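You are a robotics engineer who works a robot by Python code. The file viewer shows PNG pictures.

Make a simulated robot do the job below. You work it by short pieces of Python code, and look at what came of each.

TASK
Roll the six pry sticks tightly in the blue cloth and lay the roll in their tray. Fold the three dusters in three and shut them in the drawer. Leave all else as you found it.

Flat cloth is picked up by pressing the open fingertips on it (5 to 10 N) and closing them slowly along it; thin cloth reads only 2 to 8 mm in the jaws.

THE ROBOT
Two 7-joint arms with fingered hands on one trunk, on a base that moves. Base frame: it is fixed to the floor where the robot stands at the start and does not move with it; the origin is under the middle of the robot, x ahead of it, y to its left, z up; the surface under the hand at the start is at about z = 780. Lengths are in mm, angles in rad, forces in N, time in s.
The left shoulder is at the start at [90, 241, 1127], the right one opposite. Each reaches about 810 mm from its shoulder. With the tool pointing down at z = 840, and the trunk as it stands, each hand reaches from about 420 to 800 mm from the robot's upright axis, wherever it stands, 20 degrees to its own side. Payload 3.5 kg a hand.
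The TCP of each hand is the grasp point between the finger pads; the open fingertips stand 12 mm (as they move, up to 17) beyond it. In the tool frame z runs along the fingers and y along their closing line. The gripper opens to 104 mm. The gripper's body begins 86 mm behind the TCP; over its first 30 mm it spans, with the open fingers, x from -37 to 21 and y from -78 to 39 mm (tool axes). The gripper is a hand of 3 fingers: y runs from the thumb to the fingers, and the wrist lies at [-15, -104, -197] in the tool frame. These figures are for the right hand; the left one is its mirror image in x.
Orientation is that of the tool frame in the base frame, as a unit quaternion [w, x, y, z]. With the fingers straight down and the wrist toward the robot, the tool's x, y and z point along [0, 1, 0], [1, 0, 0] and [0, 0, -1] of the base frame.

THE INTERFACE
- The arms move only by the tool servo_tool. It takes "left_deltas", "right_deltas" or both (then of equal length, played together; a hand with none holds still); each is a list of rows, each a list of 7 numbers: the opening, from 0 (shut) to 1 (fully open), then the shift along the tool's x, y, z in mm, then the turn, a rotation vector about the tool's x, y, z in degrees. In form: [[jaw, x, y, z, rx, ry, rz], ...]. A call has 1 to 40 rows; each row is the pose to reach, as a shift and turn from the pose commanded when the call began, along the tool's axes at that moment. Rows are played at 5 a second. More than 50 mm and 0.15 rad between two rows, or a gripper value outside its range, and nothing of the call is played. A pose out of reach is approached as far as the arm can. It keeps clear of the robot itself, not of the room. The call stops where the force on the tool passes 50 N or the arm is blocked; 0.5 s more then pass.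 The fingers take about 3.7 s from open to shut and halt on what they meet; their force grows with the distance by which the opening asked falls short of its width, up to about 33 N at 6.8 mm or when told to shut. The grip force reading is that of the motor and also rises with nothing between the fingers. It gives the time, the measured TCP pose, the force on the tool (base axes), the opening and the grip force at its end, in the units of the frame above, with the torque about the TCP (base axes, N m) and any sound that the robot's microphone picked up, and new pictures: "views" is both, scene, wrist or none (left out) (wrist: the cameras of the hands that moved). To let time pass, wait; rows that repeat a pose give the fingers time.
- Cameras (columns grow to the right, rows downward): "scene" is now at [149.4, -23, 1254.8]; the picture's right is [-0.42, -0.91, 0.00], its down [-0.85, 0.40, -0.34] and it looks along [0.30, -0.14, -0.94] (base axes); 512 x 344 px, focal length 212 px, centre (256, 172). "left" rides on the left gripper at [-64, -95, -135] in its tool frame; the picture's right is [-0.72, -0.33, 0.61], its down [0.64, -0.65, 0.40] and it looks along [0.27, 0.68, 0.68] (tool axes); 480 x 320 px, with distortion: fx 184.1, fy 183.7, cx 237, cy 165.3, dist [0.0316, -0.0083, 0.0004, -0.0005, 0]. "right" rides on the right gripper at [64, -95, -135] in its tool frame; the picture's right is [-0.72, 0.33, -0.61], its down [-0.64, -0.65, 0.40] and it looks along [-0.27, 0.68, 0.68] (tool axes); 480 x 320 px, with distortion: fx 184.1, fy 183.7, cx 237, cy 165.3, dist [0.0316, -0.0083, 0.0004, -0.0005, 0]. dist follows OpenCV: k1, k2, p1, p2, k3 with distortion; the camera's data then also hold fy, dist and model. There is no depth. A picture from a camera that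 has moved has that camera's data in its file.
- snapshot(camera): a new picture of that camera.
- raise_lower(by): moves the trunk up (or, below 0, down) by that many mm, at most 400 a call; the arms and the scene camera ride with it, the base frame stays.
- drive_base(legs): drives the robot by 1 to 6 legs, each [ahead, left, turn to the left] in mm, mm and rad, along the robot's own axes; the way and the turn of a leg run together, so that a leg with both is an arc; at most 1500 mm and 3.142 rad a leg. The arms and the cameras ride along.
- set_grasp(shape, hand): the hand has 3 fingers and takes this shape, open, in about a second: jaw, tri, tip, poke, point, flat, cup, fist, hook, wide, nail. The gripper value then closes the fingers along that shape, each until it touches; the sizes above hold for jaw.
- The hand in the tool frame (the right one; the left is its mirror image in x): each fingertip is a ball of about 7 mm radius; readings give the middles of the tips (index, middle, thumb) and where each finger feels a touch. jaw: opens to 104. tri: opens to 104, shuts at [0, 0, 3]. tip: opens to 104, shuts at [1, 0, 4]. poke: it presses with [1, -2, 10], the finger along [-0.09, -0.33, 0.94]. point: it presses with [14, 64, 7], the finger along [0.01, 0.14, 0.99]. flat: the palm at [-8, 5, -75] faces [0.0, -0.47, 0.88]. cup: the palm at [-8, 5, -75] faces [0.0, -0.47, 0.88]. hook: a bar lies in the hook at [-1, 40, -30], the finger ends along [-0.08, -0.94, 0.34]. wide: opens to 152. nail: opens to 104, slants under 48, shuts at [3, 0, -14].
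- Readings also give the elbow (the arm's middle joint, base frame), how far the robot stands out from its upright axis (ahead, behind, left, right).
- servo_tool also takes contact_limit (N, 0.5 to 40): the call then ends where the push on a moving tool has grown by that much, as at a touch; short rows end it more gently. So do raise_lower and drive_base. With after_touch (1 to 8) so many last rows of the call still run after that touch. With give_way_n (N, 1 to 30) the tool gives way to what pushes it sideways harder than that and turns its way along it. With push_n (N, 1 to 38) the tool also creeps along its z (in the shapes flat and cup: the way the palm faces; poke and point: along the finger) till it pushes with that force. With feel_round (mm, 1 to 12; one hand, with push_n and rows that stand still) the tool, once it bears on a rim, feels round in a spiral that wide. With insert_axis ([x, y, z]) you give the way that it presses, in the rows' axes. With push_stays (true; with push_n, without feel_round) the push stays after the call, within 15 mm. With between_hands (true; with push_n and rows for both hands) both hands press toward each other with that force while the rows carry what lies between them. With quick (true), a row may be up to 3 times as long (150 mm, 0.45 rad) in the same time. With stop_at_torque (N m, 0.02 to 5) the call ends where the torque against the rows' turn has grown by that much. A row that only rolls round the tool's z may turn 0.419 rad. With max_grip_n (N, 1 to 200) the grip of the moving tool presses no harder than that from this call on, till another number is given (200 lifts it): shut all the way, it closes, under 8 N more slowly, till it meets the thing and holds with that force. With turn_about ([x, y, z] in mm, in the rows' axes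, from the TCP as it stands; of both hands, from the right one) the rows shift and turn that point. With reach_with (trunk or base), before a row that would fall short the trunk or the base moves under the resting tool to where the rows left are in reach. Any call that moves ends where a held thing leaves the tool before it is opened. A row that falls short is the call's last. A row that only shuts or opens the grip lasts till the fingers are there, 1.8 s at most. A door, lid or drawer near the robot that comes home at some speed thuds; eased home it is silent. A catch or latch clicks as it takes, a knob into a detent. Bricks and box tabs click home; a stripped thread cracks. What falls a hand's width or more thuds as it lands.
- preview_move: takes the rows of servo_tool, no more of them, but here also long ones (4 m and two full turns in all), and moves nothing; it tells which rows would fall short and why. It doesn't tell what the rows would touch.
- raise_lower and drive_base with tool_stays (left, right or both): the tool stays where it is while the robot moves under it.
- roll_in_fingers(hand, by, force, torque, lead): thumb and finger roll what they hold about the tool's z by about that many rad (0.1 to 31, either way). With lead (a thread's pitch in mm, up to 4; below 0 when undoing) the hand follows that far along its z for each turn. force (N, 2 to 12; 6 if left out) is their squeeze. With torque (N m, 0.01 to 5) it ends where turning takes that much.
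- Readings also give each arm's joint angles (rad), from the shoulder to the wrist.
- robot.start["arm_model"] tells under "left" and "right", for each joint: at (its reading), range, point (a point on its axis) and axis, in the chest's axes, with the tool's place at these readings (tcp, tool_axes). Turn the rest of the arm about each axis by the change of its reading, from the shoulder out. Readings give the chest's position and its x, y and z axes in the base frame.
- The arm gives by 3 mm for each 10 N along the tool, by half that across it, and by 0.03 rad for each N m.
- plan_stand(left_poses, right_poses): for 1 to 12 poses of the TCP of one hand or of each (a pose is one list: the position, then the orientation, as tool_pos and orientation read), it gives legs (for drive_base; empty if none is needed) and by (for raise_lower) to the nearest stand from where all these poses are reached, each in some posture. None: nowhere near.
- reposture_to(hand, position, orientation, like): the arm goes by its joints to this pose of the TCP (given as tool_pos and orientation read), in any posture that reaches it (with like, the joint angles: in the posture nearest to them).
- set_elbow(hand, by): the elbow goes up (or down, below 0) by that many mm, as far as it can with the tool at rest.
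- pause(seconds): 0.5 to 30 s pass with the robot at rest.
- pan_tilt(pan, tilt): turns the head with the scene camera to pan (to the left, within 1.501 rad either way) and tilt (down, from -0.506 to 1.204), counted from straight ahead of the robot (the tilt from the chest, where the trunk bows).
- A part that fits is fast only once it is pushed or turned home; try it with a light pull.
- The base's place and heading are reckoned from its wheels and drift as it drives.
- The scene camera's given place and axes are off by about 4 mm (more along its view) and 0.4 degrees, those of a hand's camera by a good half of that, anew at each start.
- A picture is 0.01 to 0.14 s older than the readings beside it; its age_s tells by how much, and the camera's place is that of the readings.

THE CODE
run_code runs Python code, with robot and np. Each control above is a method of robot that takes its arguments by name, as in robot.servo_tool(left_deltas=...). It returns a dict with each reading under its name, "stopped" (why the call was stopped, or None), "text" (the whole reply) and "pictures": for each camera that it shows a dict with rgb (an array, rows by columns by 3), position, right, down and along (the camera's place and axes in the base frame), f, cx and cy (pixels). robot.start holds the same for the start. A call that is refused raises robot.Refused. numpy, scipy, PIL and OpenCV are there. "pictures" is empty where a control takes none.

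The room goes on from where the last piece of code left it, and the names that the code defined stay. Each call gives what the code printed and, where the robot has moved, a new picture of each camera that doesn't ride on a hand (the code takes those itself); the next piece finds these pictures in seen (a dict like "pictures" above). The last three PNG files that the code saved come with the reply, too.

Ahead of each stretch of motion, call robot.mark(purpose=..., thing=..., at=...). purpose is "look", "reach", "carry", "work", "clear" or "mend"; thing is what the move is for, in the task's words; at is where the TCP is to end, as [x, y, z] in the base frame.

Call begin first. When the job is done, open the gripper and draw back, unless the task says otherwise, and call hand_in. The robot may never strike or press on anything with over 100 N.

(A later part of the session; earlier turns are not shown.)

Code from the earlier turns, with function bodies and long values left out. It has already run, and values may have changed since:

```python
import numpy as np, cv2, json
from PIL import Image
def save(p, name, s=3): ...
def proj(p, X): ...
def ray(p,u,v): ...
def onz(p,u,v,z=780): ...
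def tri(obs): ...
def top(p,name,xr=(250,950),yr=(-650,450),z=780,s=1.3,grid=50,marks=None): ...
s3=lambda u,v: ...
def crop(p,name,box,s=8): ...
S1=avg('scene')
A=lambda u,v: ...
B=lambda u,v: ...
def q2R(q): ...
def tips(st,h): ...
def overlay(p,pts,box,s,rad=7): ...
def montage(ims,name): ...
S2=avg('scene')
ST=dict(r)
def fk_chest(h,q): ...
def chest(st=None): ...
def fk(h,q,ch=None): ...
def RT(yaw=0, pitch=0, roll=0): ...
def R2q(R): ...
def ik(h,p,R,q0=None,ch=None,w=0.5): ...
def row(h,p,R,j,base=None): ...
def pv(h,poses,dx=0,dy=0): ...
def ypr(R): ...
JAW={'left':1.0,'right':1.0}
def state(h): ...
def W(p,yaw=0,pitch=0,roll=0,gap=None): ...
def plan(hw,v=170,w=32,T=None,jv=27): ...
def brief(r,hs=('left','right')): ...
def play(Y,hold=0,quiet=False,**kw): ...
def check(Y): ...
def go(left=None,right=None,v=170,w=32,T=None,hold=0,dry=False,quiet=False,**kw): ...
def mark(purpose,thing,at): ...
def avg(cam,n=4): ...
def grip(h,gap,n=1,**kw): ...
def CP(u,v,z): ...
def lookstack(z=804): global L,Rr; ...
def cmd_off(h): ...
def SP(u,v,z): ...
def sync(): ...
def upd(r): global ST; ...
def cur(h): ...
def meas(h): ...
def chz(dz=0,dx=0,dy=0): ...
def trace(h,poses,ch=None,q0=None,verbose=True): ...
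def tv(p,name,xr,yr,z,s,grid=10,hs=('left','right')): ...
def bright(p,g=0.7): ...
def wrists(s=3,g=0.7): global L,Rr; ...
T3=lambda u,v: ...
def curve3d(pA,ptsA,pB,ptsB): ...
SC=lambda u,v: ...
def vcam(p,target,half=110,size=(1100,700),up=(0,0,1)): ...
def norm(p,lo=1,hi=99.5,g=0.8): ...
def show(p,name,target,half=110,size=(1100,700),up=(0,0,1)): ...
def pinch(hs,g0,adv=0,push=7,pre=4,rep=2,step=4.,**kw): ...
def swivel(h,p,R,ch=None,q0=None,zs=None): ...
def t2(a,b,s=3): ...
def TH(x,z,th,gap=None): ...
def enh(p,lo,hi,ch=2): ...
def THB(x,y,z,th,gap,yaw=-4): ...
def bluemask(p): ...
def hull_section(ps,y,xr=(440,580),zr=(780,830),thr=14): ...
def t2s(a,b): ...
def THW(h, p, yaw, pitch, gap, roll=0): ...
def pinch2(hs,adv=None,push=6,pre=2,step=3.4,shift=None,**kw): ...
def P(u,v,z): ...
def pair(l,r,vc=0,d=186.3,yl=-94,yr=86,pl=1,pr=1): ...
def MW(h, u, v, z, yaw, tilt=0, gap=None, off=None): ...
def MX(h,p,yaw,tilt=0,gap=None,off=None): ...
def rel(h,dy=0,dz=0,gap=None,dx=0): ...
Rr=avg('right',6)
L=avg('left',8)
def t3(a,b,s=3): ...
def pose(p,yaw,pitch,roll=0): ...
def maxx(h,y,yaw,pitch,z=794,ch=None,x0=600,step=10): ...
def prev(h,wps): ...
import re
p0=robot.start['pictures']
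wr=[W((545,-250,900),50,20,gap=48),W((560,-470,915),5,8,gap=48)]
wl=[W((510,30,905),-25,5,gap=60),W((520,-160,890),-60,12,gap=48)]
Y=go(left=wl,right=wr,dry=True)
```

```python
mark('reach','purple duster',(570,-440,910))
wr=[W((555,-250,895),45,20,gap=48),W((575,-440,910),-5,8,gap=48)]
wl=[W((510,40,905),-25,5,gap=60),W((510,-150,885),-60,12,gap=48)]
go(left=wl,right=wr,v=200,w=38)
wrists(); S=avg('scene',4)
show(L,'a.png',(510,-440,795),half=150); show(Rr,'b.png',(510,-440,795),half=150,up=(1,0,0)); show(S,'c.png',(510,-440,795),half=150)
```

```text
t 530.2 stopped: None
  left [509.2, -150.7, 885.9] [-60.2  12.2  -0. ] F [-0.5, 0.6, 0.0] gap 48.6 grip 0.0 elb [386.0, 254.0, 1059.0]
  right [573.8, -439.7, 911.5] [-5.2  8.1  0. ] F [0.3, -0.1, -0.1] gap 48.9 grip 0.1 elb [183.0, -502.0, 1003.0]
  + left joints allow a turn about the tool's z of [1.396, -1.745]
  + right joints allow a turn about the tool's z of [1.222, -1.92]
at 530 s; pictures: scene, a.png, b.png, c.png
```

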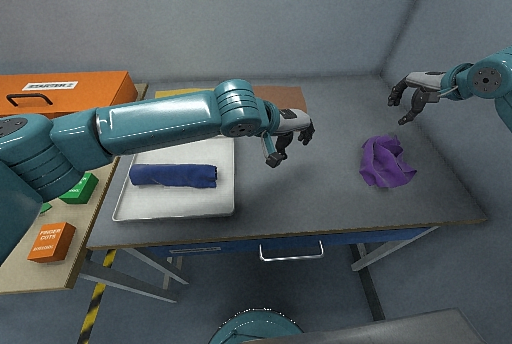

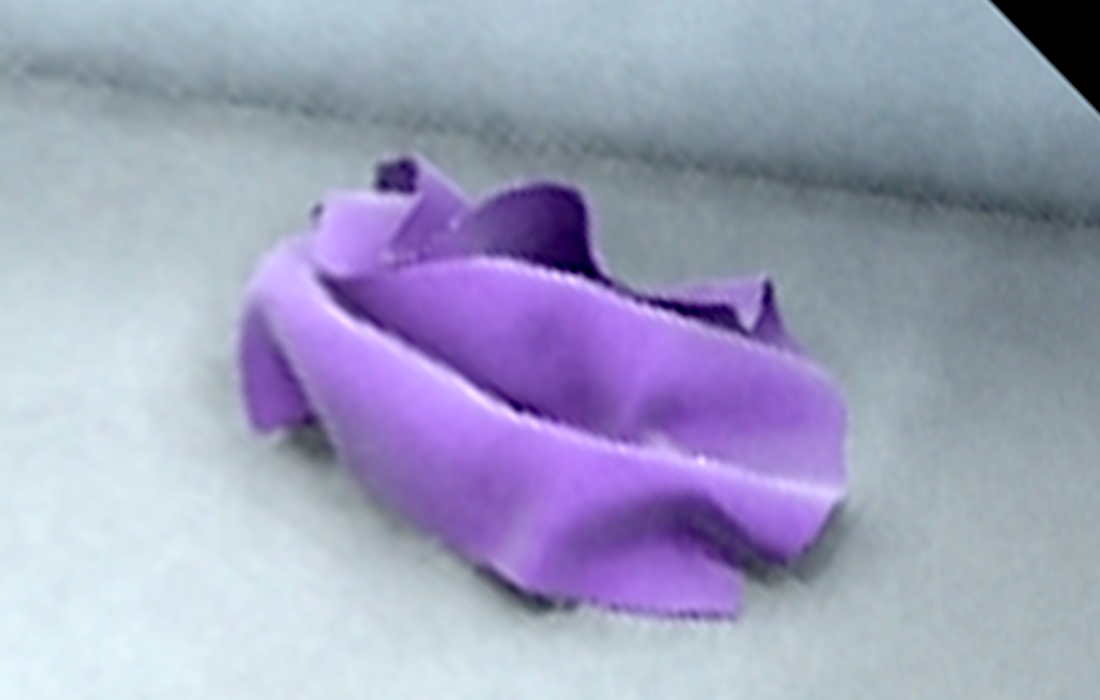

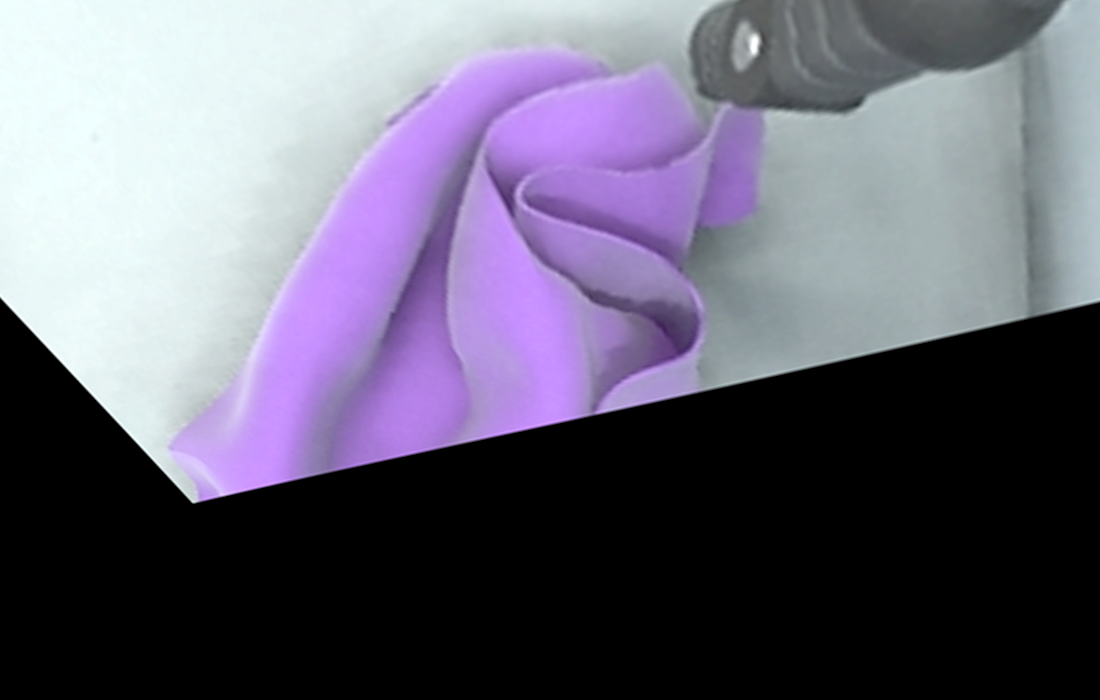

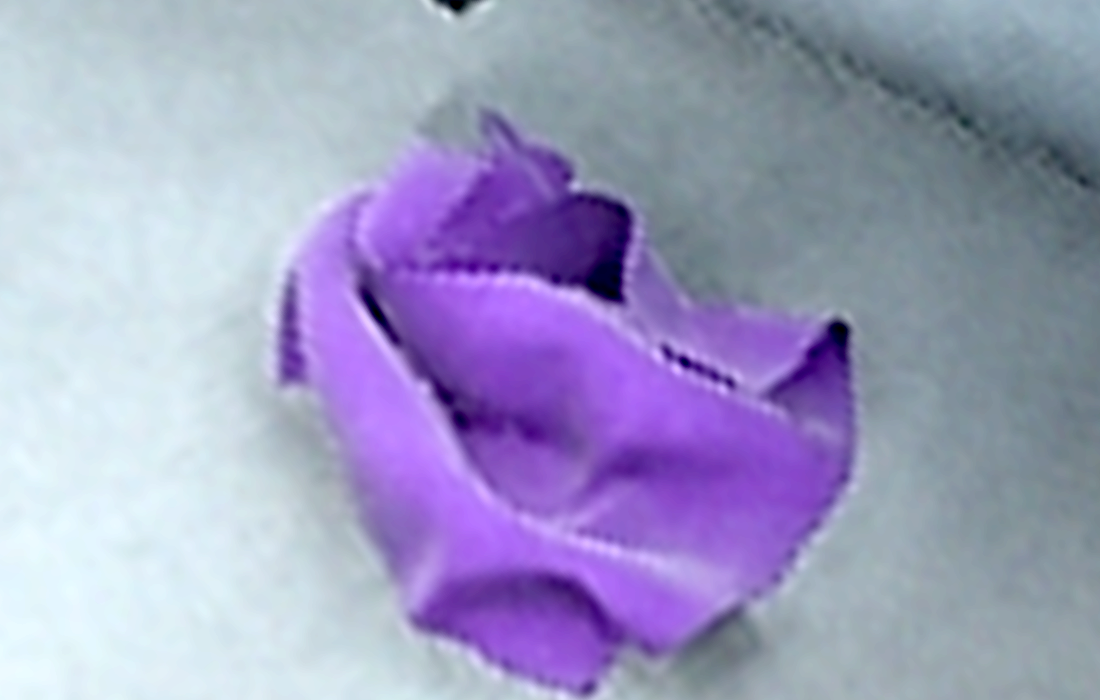

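```python
VL=vcam(L,(510,-440,795),150,(1100,700),(0,0,1)); VR=vcam(Rr,(510,-440,795),150,(1100,700),(1,0,0)); VS=vcam(S,(510,-440,795),150,(1100,700),(0,0,1))
def T_(*obs):
    A=np.zeros((3,3)); b=np.zeros(3); rs=[]
    for p,(u,v) in obs:
        d=ray(p,u,v); d=d/np.linalg.norm(d); M=np.eye(3)-np.outer(d,d); A+=M; b+=M@np.array(p['position']); rs.append((M,np.array(p['position'])))
    X=np.linalg.solve(A,b); return X.round(1),[round(float(np.linalg.norm(M@(X-c))),1) for M,c in rs]
print('C1',T_((VL,(738,615)),(VS,(592,692))))
print('C1b',T_((VL,(742,570)),(VS,(622,648))))
print('nearleft',T_((VL,(530,595)),(VS,(412,622)),(VR,(170,447))))
print('C3',T_((VL,(255,432)),(VS,(282,383))))
print('C4',T_((VL,(768,277)),(VS,(840,320))))
print('tip',T_((VL,(412,155)),(VS,(490,112)),(VR,(722,108))))
print('tip2',T_((VL,(325,195)),(VS,(420,145)),(VR,(658,65))))
print('loop',T_((VL,(575,188)),(VS,(625,205)),(VR,(700,330))))
print('loop2',T_((VL,(388,262)),(VS,(425,265)),(VR,(520,195))))
for uv in [(765,112),(755,215),(700,228)]: print(uv,onz(VR,*uv,783).round(),onz(VR,*uv,810).round())
Image.fromarray(bright(Rr['rgb']) if False else Rr['rgb']).crop((100,160,380,320)).resize((1400,800),Image.BICUBIC).save('b.png')
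```

```text
C1 (array([ 439.9, -366.2,  773.1]), [2.3, 2.3])
C1b (array([ 442.2, -381.5,  774.6]), [2.3, 2.3])
nearleft (array([ 482.3, -345.4,  785.7]), [1.9, 2.2, 0.7])
C3 (array([ 578.2, -401.3,  776.1]), [3.4, 3.4])
C4 (array([ 459.9, -504.7,  792.4]), [3.3, 3.3])
tip (array([ 564.6, -476.6,  831.4]), [0.8, 3.9, 4.5])
tip2 (array([ 582.7, -464. ,  820. ]), [3.9, 5.9, 2.4])
loop (array([ 510.1, -468.9,  829.5]), [2.5, 3.1, 1.1])
loop2 (array([ 545. , -424.5,  820.6]), [5.2, 4.3, 0.9])
(765, 112) [ 594. -517.  783.] [ 581. -501.  810.]
(755, 215) [ 559. -512.  783.] [ 549. -496.  810.]
(700, 228) [ 553. -492.  783.] [ 544. -479.  810.]
at 530 s; pictures: b.png
```

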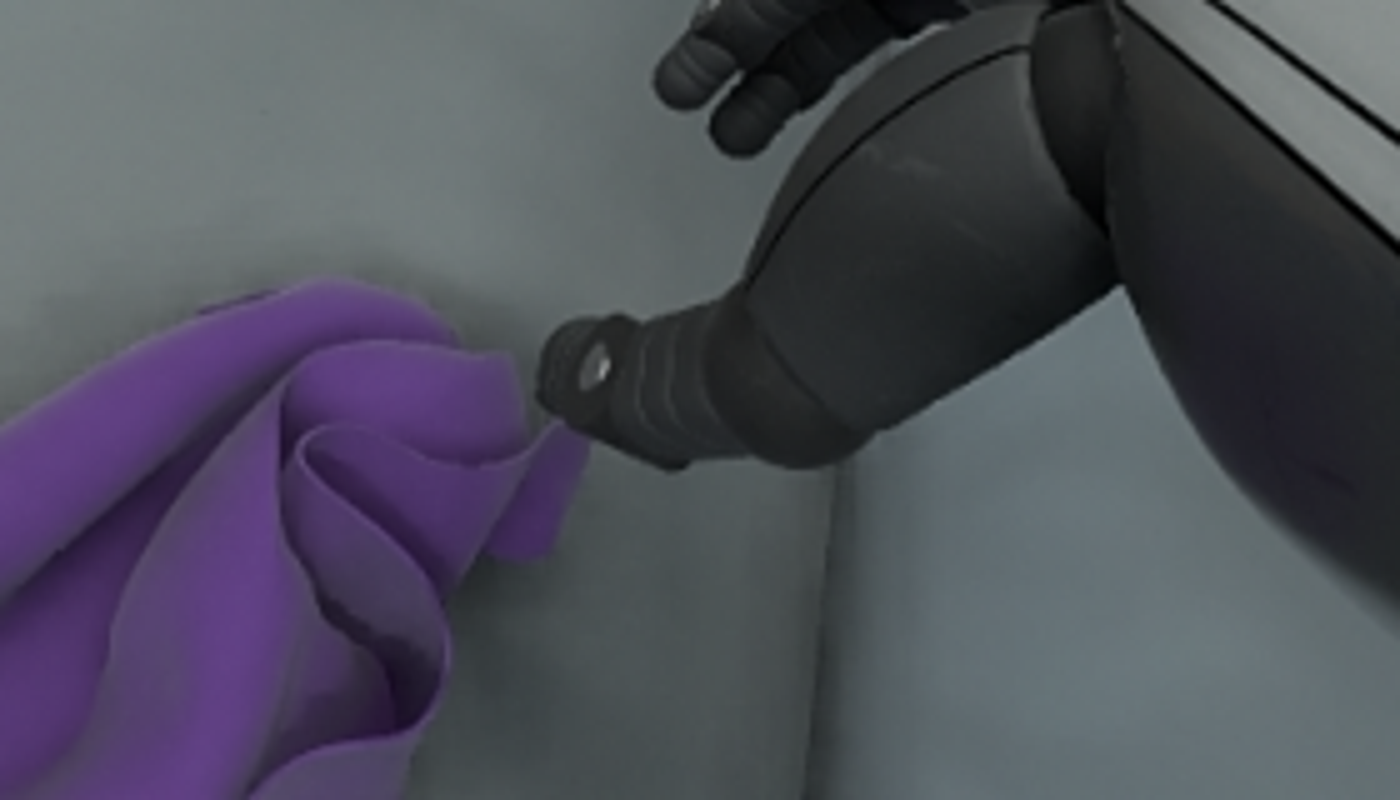

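```python
Rn=dict(Rr); Rn['rgb']=bright(Rr,0.6) if isinstance(bright(Rr,0.6),np.ndarray) else bright(Rr,0.6)['rgb']
top(Rn,'a.png',xr=(490,620),yr=(-540,-380),z=828,s=7,grid=10)
V1=show(L,'b.png',(555,-470,820),half=60); V2=show(S,'c.png',(555,-470,820),half=60)
```

```text
at 530 s; pictures: a.png, b.png, c.png
```

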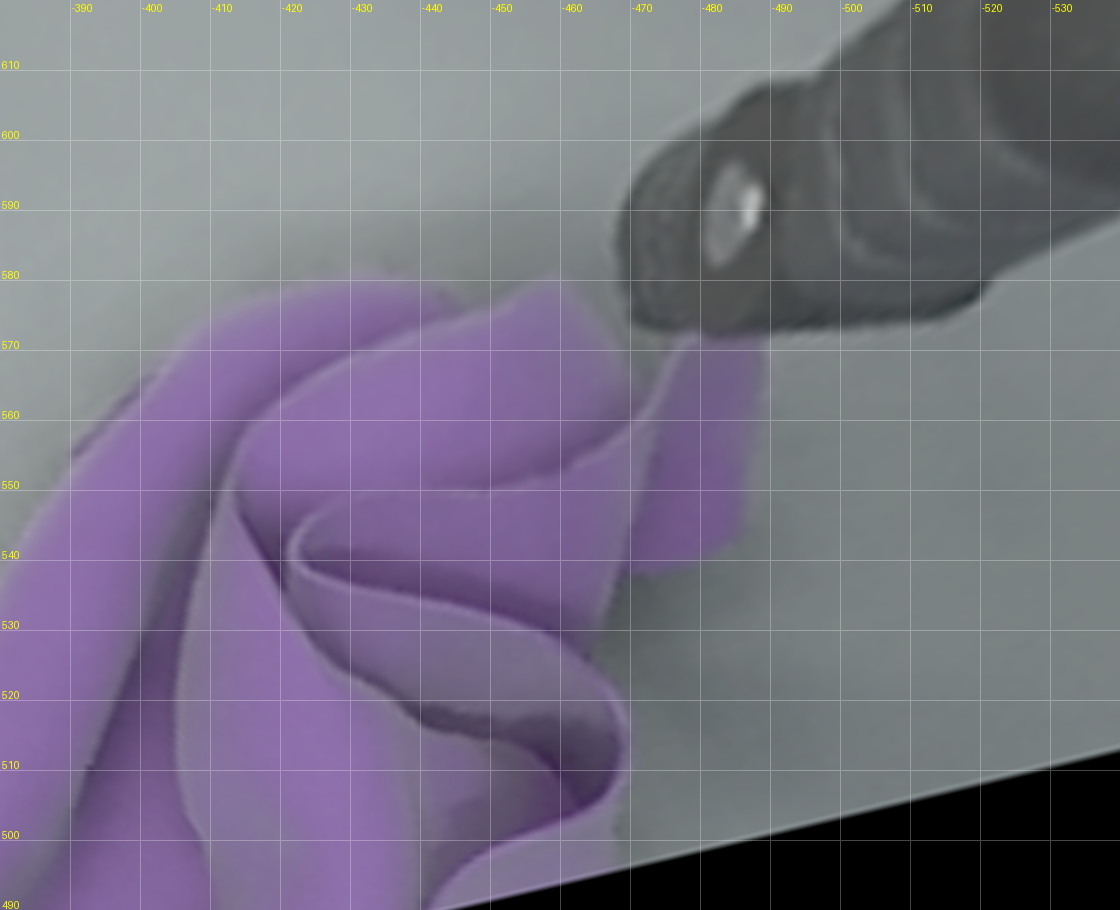

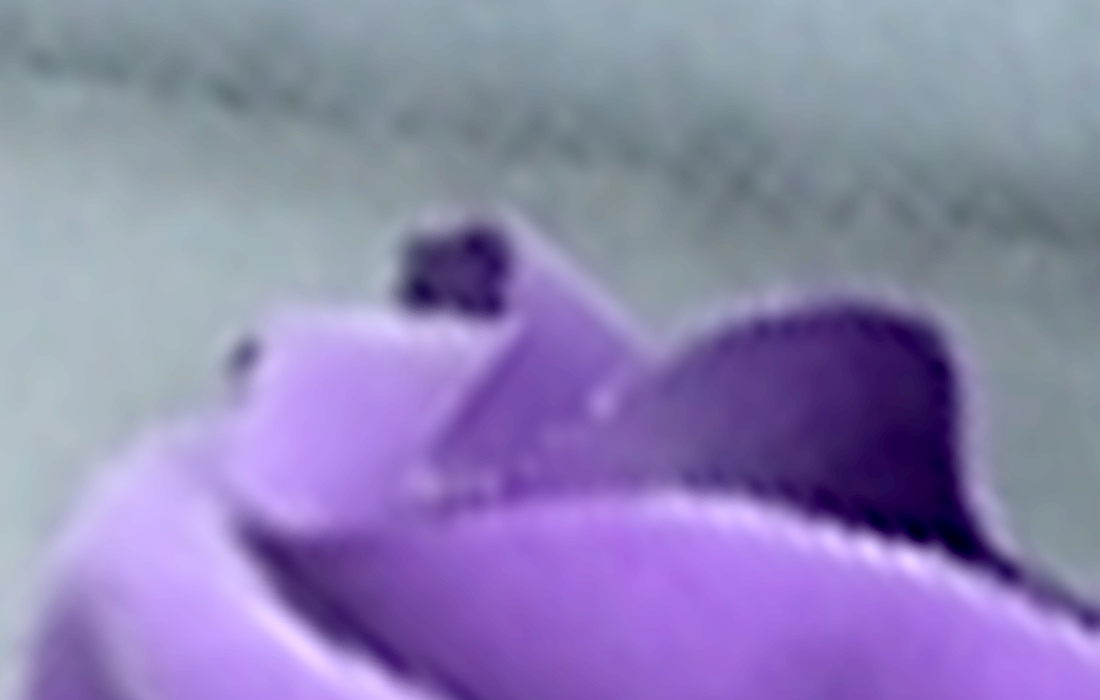

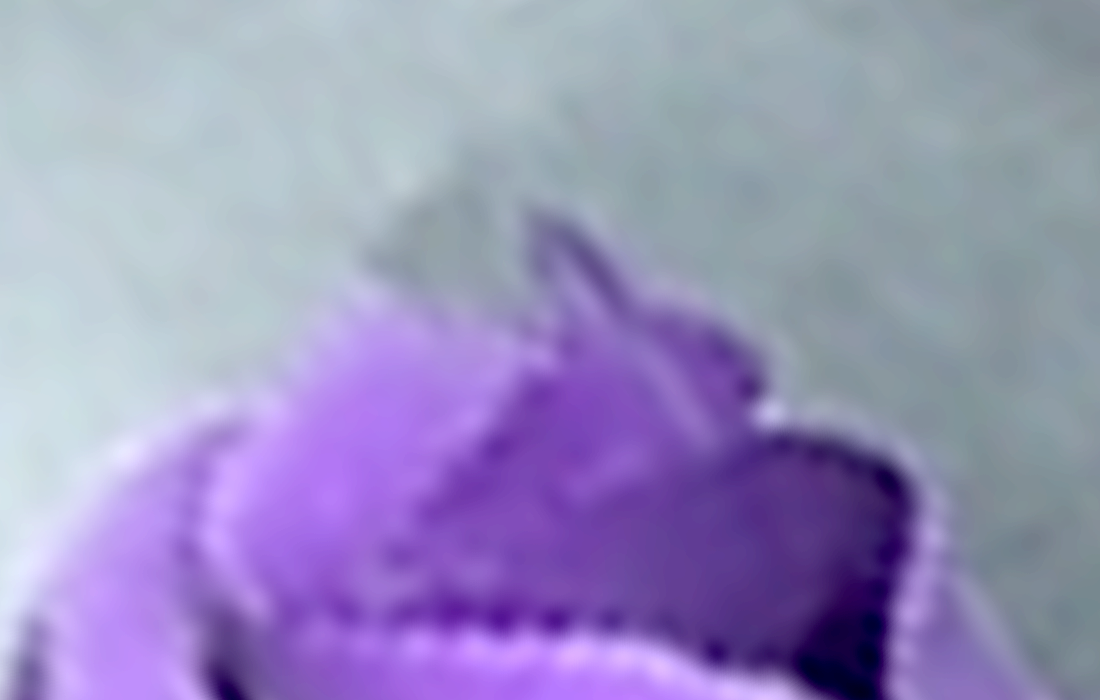

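```python
S=avg('scene',10); L=avg('left',10)
V1=show(L,'a.png',(465,-490,795),half=70); V2=show(S,'b.png',(465,-490,795),half=70)
V3=show(L,'c.png',(455,-375,790),half=70)
for p,yw in [((460,-500,805),-20),((460,-500,805),0),((562,-478,820),10),((445,-372,795),-20)]:
    print(p,yw); swivel('right',p,RT(yw,2),zs=(0,-60,-120))
```

```text
(460, -500, 805) -20
0 err 0.0 [ 112. -543. 1130.] margin 0.56 j4 [ 0.4   1.63 -0.69  1.95  0.71 -0.69  1.21]
-60 err 3.1 [  93. -542. 1098.] margin 0.01 j3 [ 2.36  1.67 -2.56  1.96  0.74 -0.78  1.06]
-120 err 10.3 [  81. -541. 1088.] margin 0.01 j3 [ 2.4   1.72 -2.56  1.98  0.75 -0.8   1.  ]
(460, -500, 805) 0
0 err 0.0 [ 109. -543. 1141.] margin 0.67 j4 [ 0.41  1.67 -0.73  1.84  1.14 -0.4   0.54]
-60 err 1.3 [  84. -541. 1091.] margin 0.01 j3 [ 2.4   1.71 -2.56  1.84  1.16 -0.59  0.35]
-120 err 9.0 [  71. -539. 1078.] margin 0.01 j3 [ 2.45  1.77 -2.56  1.87  1.15 -0.64  0.31]
(562, -478, 820) 10
0 err 0.0 [ 177. -495.  985.] margin 0.95 j6 [ 0.58  1.02 -0.21  1.48  1.15 -1.05 -0.17]
-60 err 0.0 [ 200. -440.  925.] margin 0.67 j6 [ 0.57  0.71  0.18  1.48  0.86 -1.34 -0.36]
-120 err 2.3 [ 249. -359.  895.] margin 0.42 j6 [ 0.71  0.35  0.55  1.49  0.48 -1.59 -0.68]
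(445, -372, 795) -20
0 err 0.0 [  93. -479.  938.] margin 0.25 j4 [ 0.06  0.92 -0.05  2.26  0.39 -1.39  0.91]
-60 err 0.0 [  87. -416.  878.] margin 0.25 j4 [ 0.07  0.61  0.11  2.26  0.3  -1.5   0.6 ]
-120 err 0.1 [ 128. -257.  825.] margin 0.25 j4 [ 0.23  0.02  0.41  2.26  0.04 -1.62 -0.05]
at 530 s; pictures: a.png, b.png, c.png
```

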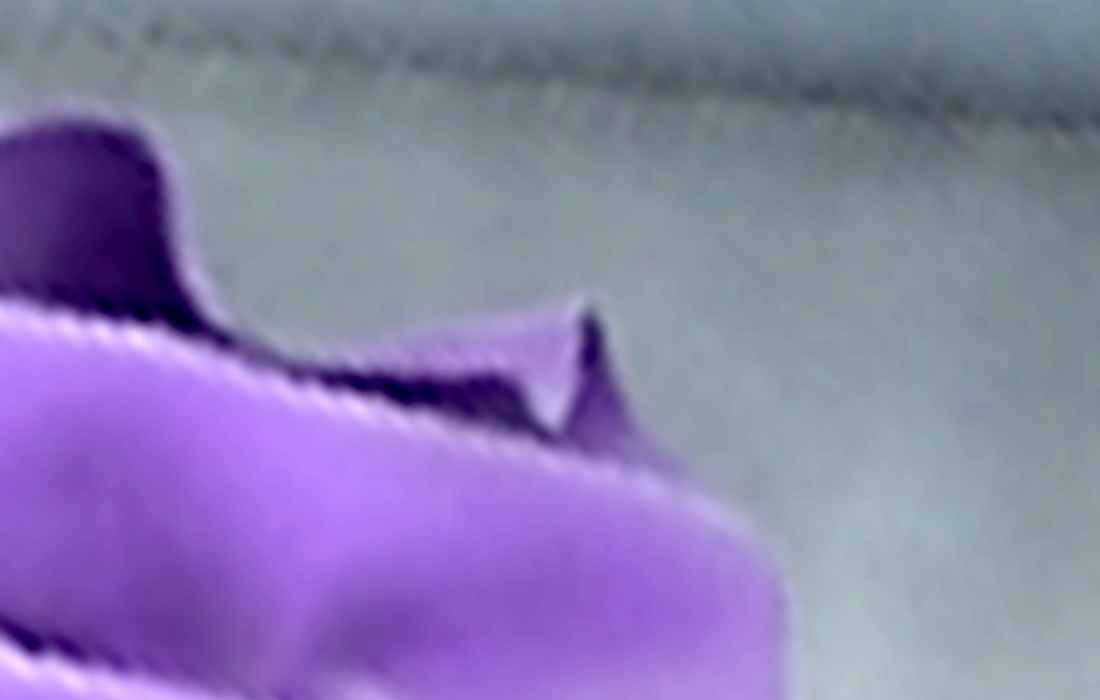

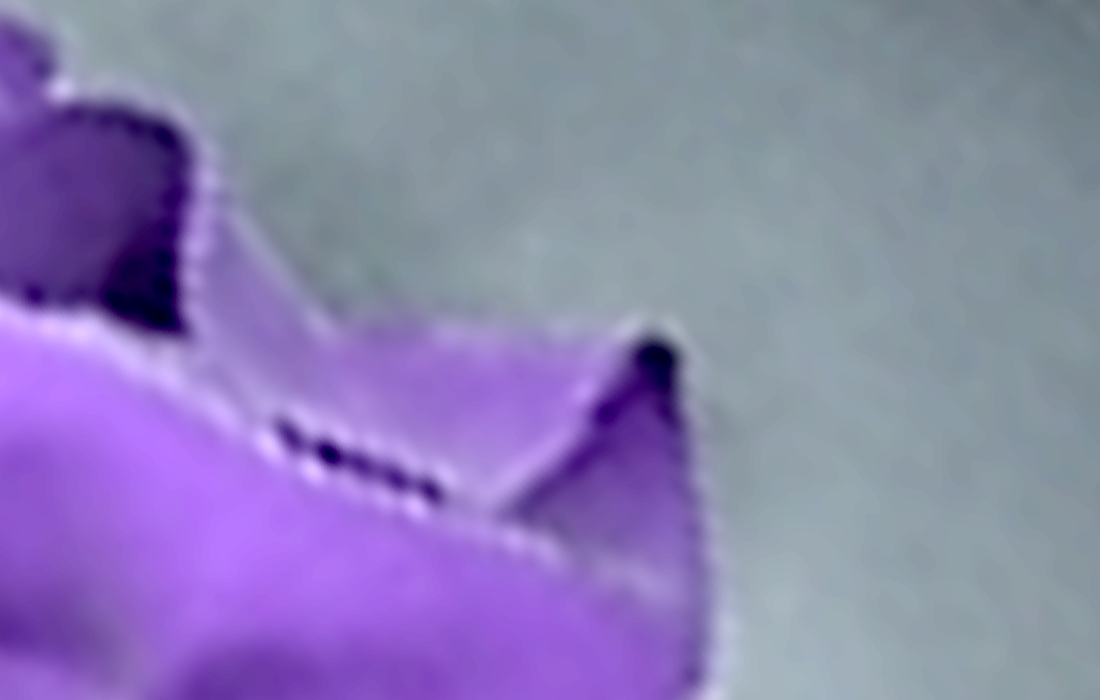

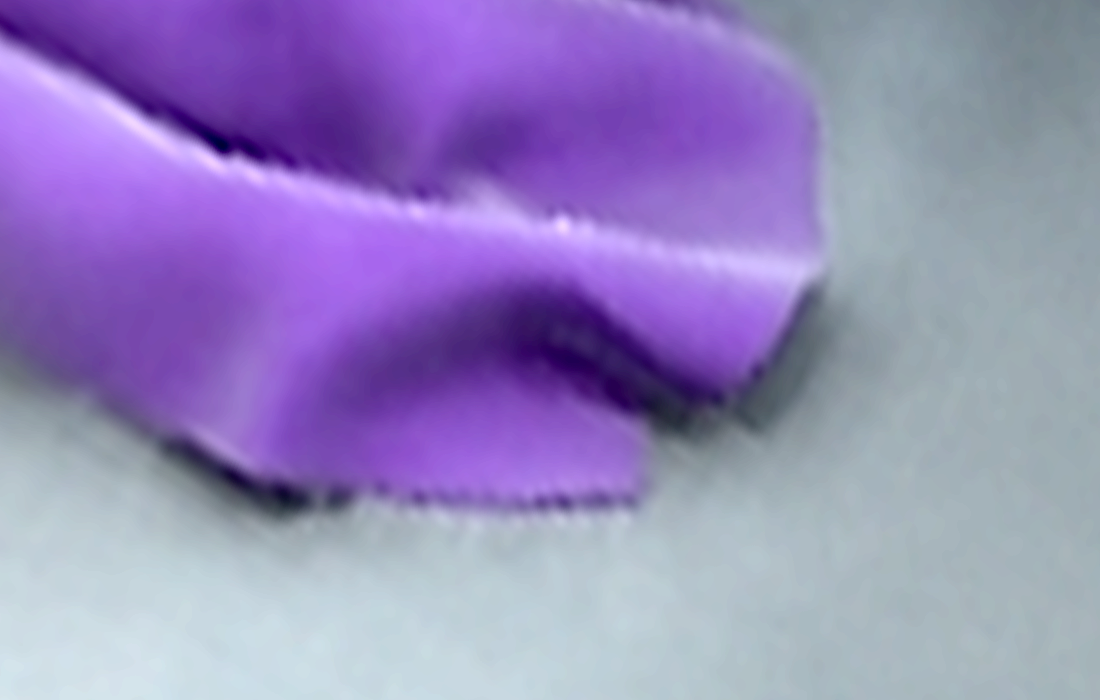

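```python
mark('reach','purple duster',(562,-474,856))
go(right=[W((563,-473,858),14,0,gap=24)],v=110)
Rr=avg('right',6); L=avg('left',6); S=avg('scene',6)
V0=show(Rr,'a.png',(560,-470,830),half=60); V1=show(L,'b.png',(560,-470,830),half=70); V2=show(S,'c.png',(560,-470,830),half=70)
print(np.round(tips(ST,'right')))
for V in (V0,V1,V2): print(proj(V,np.array(tips(ST,'right'))).round().tolist())
```

```text
t 531.8 stopped: None
  right [562.9, -472.5, 857.9] [14.  -0.1 -0.1] F [-0.7, 0.1, 0.4] gap 21.3 grip 0.0 elb [190.0, -500.0, 1004.0]
  + right joints allow a turn about the tool's z of [1.745, -1.047]
[[ 576. -463.  855.]
 [ 583. -478.  854.]
 [ 550. -475.  857.]]
[[438.0, 109.0], [553.0, 30.0], [636.0, 255.0]]
[[412.0, 166.0], [412.0, 128.0], [638.0, 147.0]]
[[419.0, 167.0], [455.0, 99.0], [637.0, 187.0]]
at 532 s; pictures: scene, a.png, b.png, c.png
```

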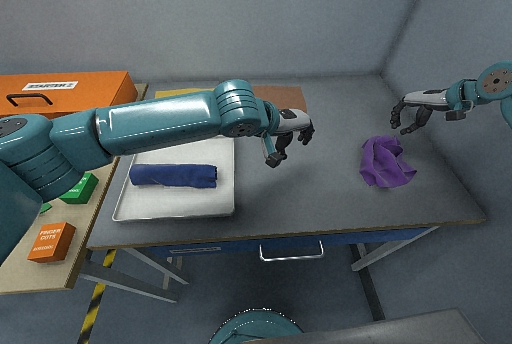

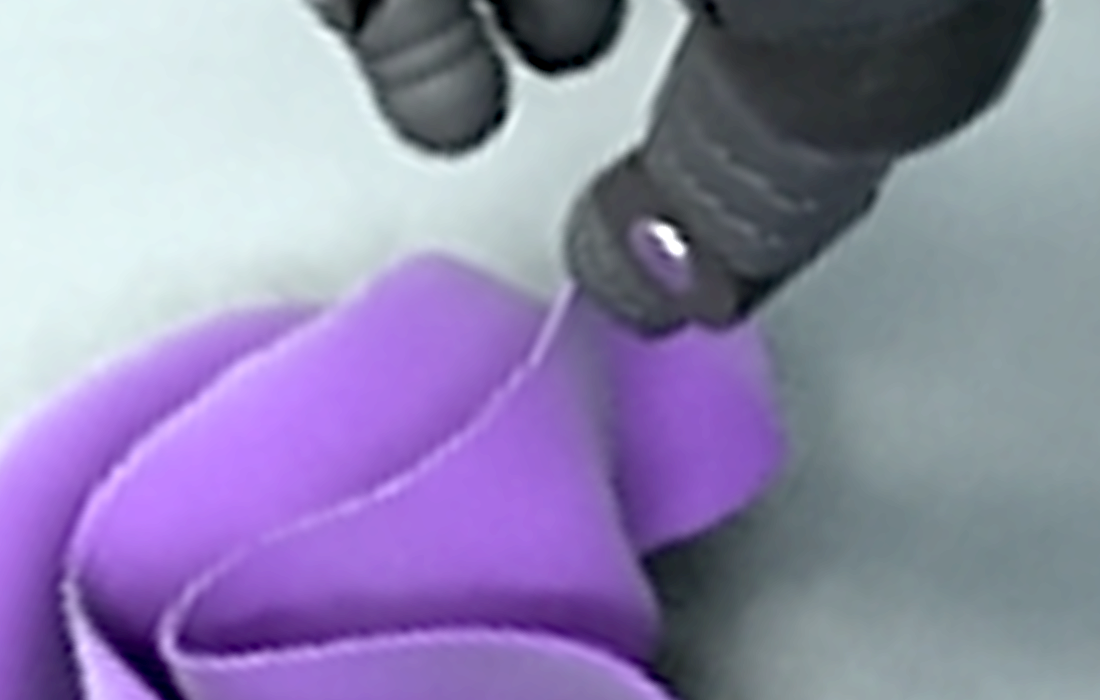

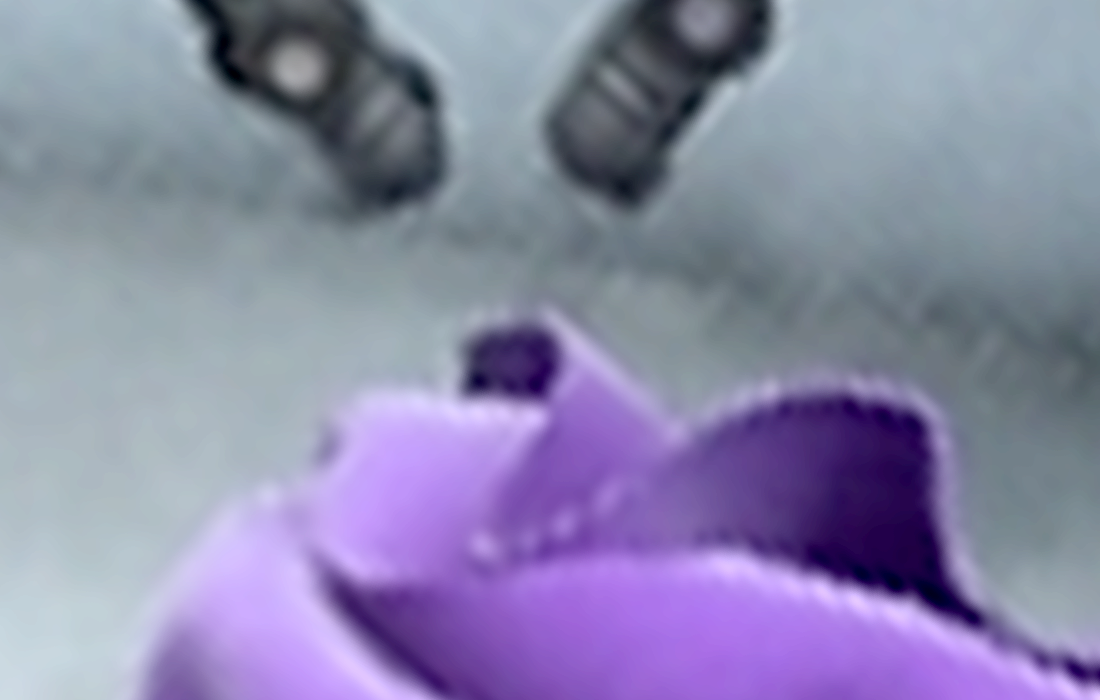

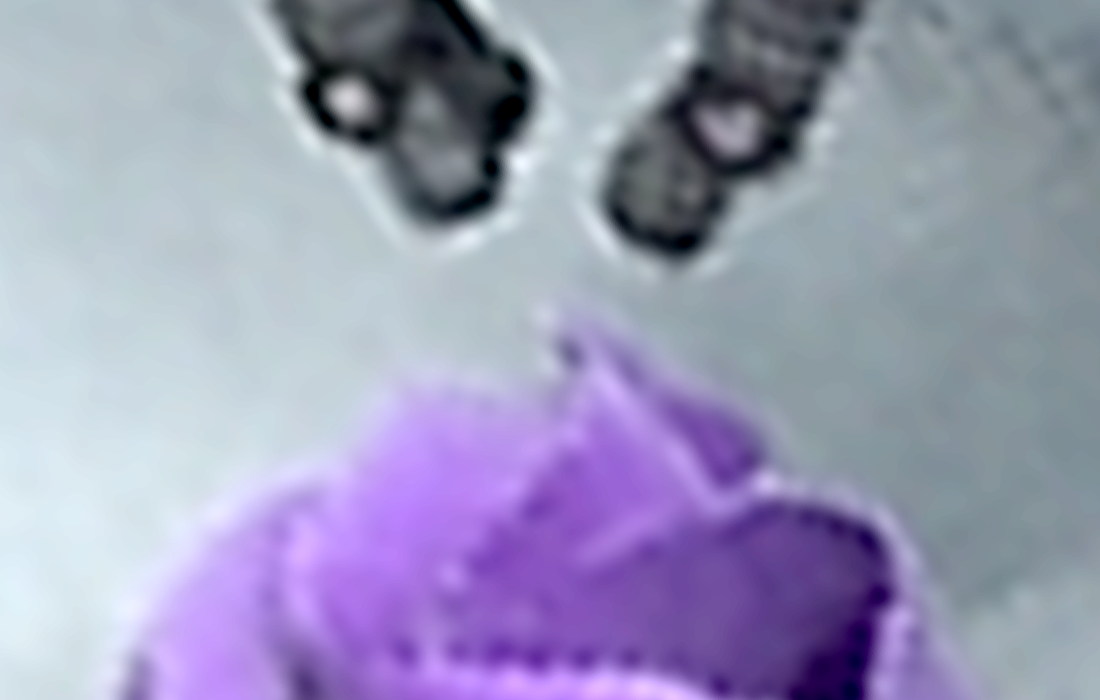

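```python
print('peak',T_((V1,(545+27,312-8)),(V2,(592-20,350-8)),(V0,(535,362))))
print('corner',T_((V1,(465+27,342-8)),(V2,(552-20,315-8))))
print('corner',T_((V1,(465+27,342-8)),(V0,(580,280)),(VR,(724,105))))
print('pleat',T_((V1,(360+27,398-8)),(V2,(420-20,380-8)),(V0,(430,255)),(VR,(658,65))))
print('flat',T_((V0,(785,450)),(VR,(755,215)),(V2,(765-20,450-8))))
print('loop2',T_((V1,(480+27,548-8)),(V2,(450-20,578-8)),(V0,(165,635)),(VR,(520,195))))
```

```text
peak (array([ 554.4, -466.3,  837.3]), [1.4, 1.4, 0.1])
corner (array([ 571.9, -479.8,  826.4]), [0.7, 0.7])
corner (array([ 571. , -477.3,  827.6]), [0.4, 1.2, 0.8])
pleat (array([ 580.3, -461.8,  823.8]), [1.1, 2.4, 1.1, 2.4])
flat (array([ 551.6, -498.7,  803.9]), [1.8, 0.8, 1.3])
loop2 (array([ 542.6, -423.3,  827.8]), [3.1, 3.7, 1.0, 1.4])
at 532 s; pictures: none, as the robot has not moved
```

```python
mark('reach','purple duster',(556,-468,829))
go(right=[W((558,-469,842),14,0,gap=22),W((557,-468,829),14,0,gap=21),W((557,-468,828.5),14,0,gap=0)],T=[0.5,0.5,1.0],hold=2)
Rr=avg('right',4); L=avg('left',4); S=avg('scene',4)
V0=show(Rr,'a.png',(560,-470,830),half=70); V1=show(L,'b.png',(560,-470,830),half=70); V2=show(S,'c.png',(560,-470,830),half=70)
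```

```text
t 535.3 stopped: stopped in row 12 (right hand): the held thing left the tool; the commanded pose is now the measured one
  right [557.4, -468.3, 828.1] [13.9 -0.  -0.2] F [0.5, -0.1, -0.2] gap 0.0 grip 9.2 elb [182.0, -498.0, 994.0]
  + left_mean force [-0.53, 0.67, -0.08]
  + right_mean force [0.44, -0.08, -0.36]
  + right joints allow a turn about the tool's z of [1.92, -1.047]
  + stopped in row 12 (right hand) the held thing left the tool; the commanded pose is now the measured one
at 535 s; pictures: scene, a.png, b.png, c.png
```

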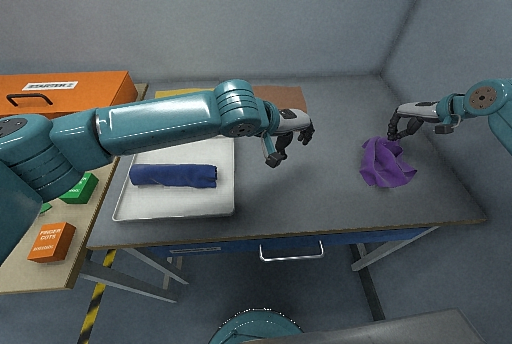

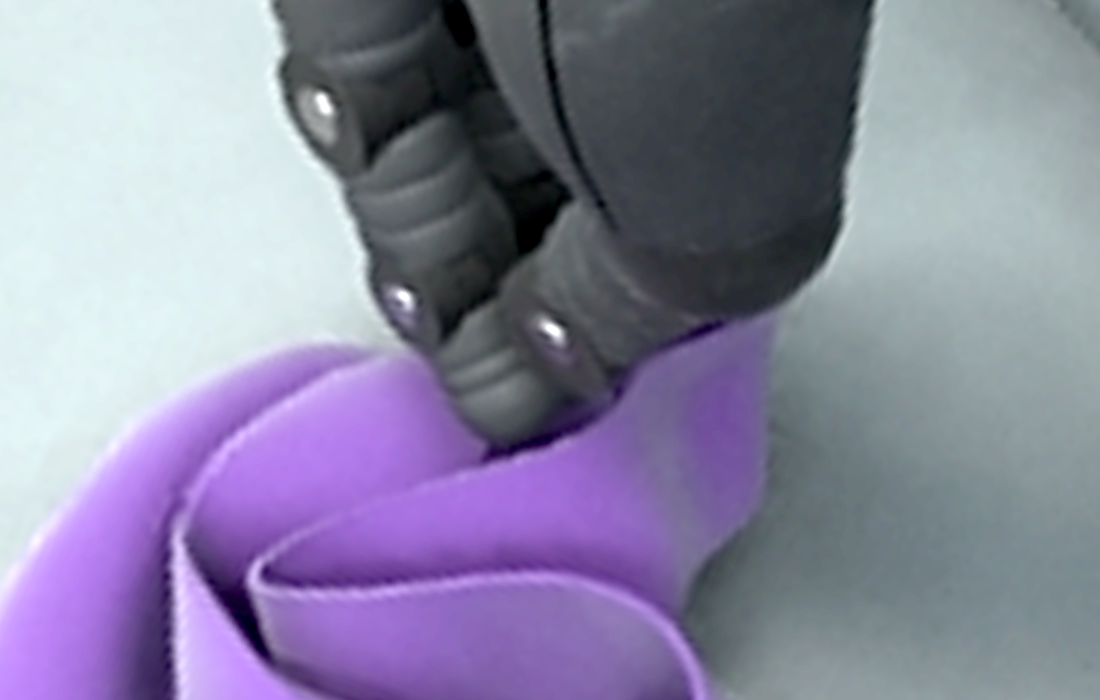

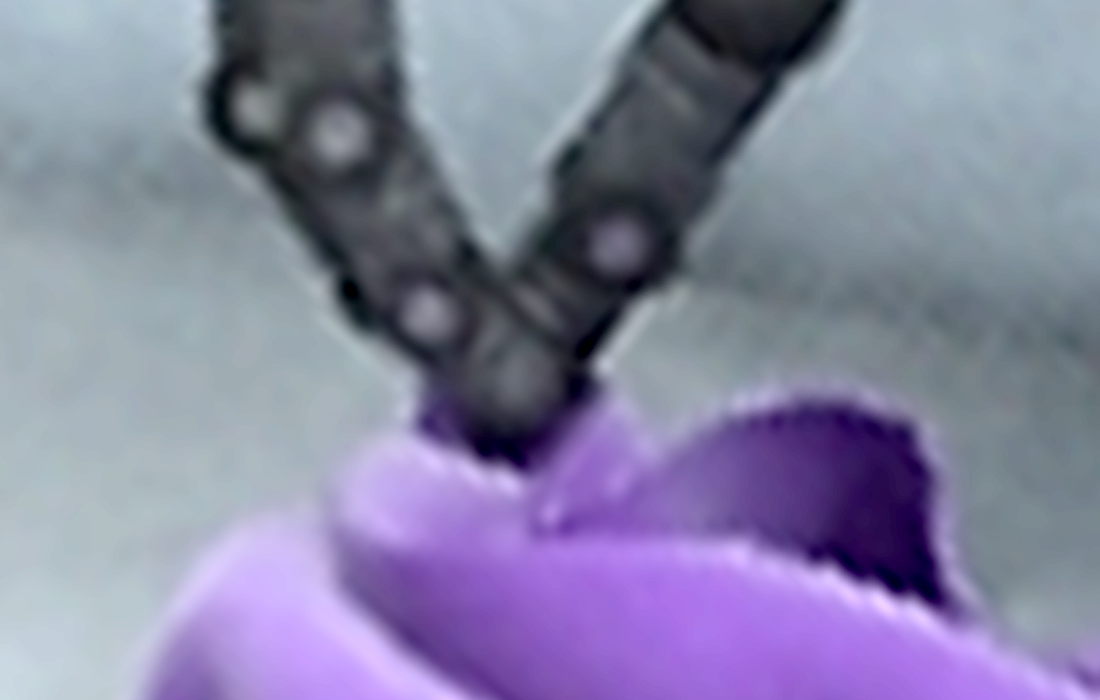

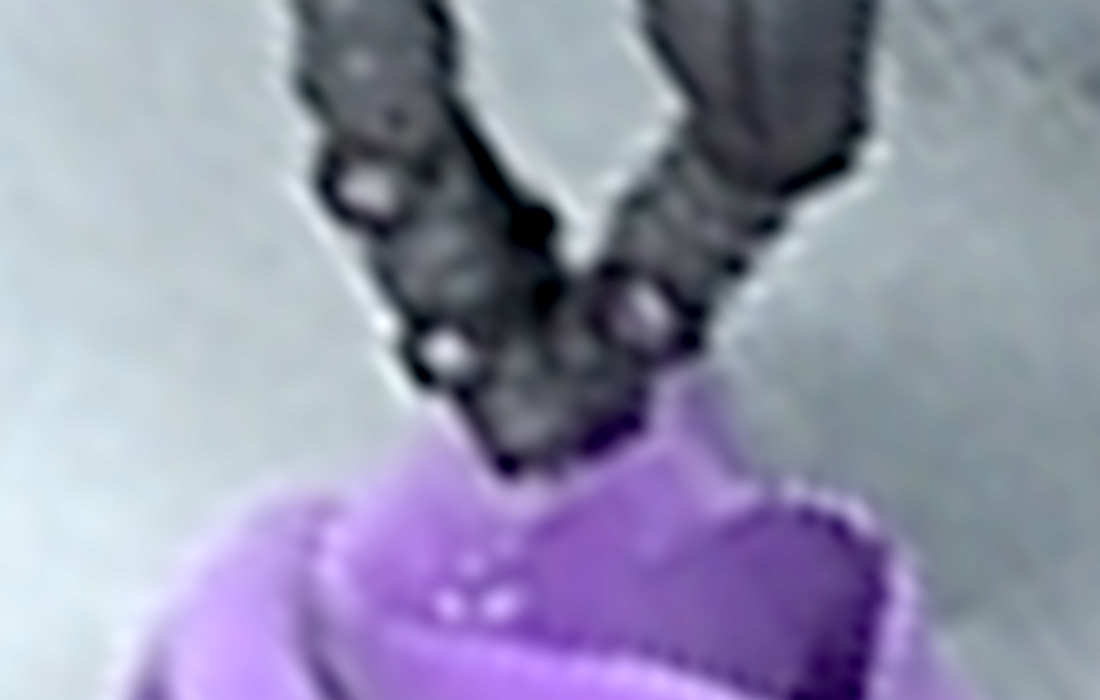

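```python
JAW['right']=0
mark('mend','purple duster',(560,-474,848))
go(right=[W((559,-471,842),14,0,gap=16),W((560,-474,850),14,0,gap=40)],T=[0.6,0.9])
Rr=avg('right',6); L=avg('left',6); S=avg('scene',6)
V0=show(Rr,'a.png',(555,-470,820),half=70); V1=show(L,'b.png',(555,-470,820),half=70); V2=show(S,'c.png',(555,-470,820),half=70)
for V in (V0,V1,V2): print(proj(V,np.array(tips(ST,'right'))).round().tolist())
```

```text
t 537.9 stopped: None
  right [559.8, -474.5, 850.7] [13.9 -0.  -0.2] F [-0.2, 0.2, -0.4] gap 36.3 grip 0.0 elb [186.0, -501.0, 1003.0]
  + right joints allow a turn about the tool's z of [2.793, -1.047]
[[412.0, 53.0], [531.0, -0.0], [716.0, 346.0]]
[[307.0, 140.0], [339.0, 94.0], [751.0, 139.0]]
[[329.0, 118.0], [394.0, 48.0], [747.0, 199.0]]
at 538 s; pictures: scene, a.png, b.png, c.png
```

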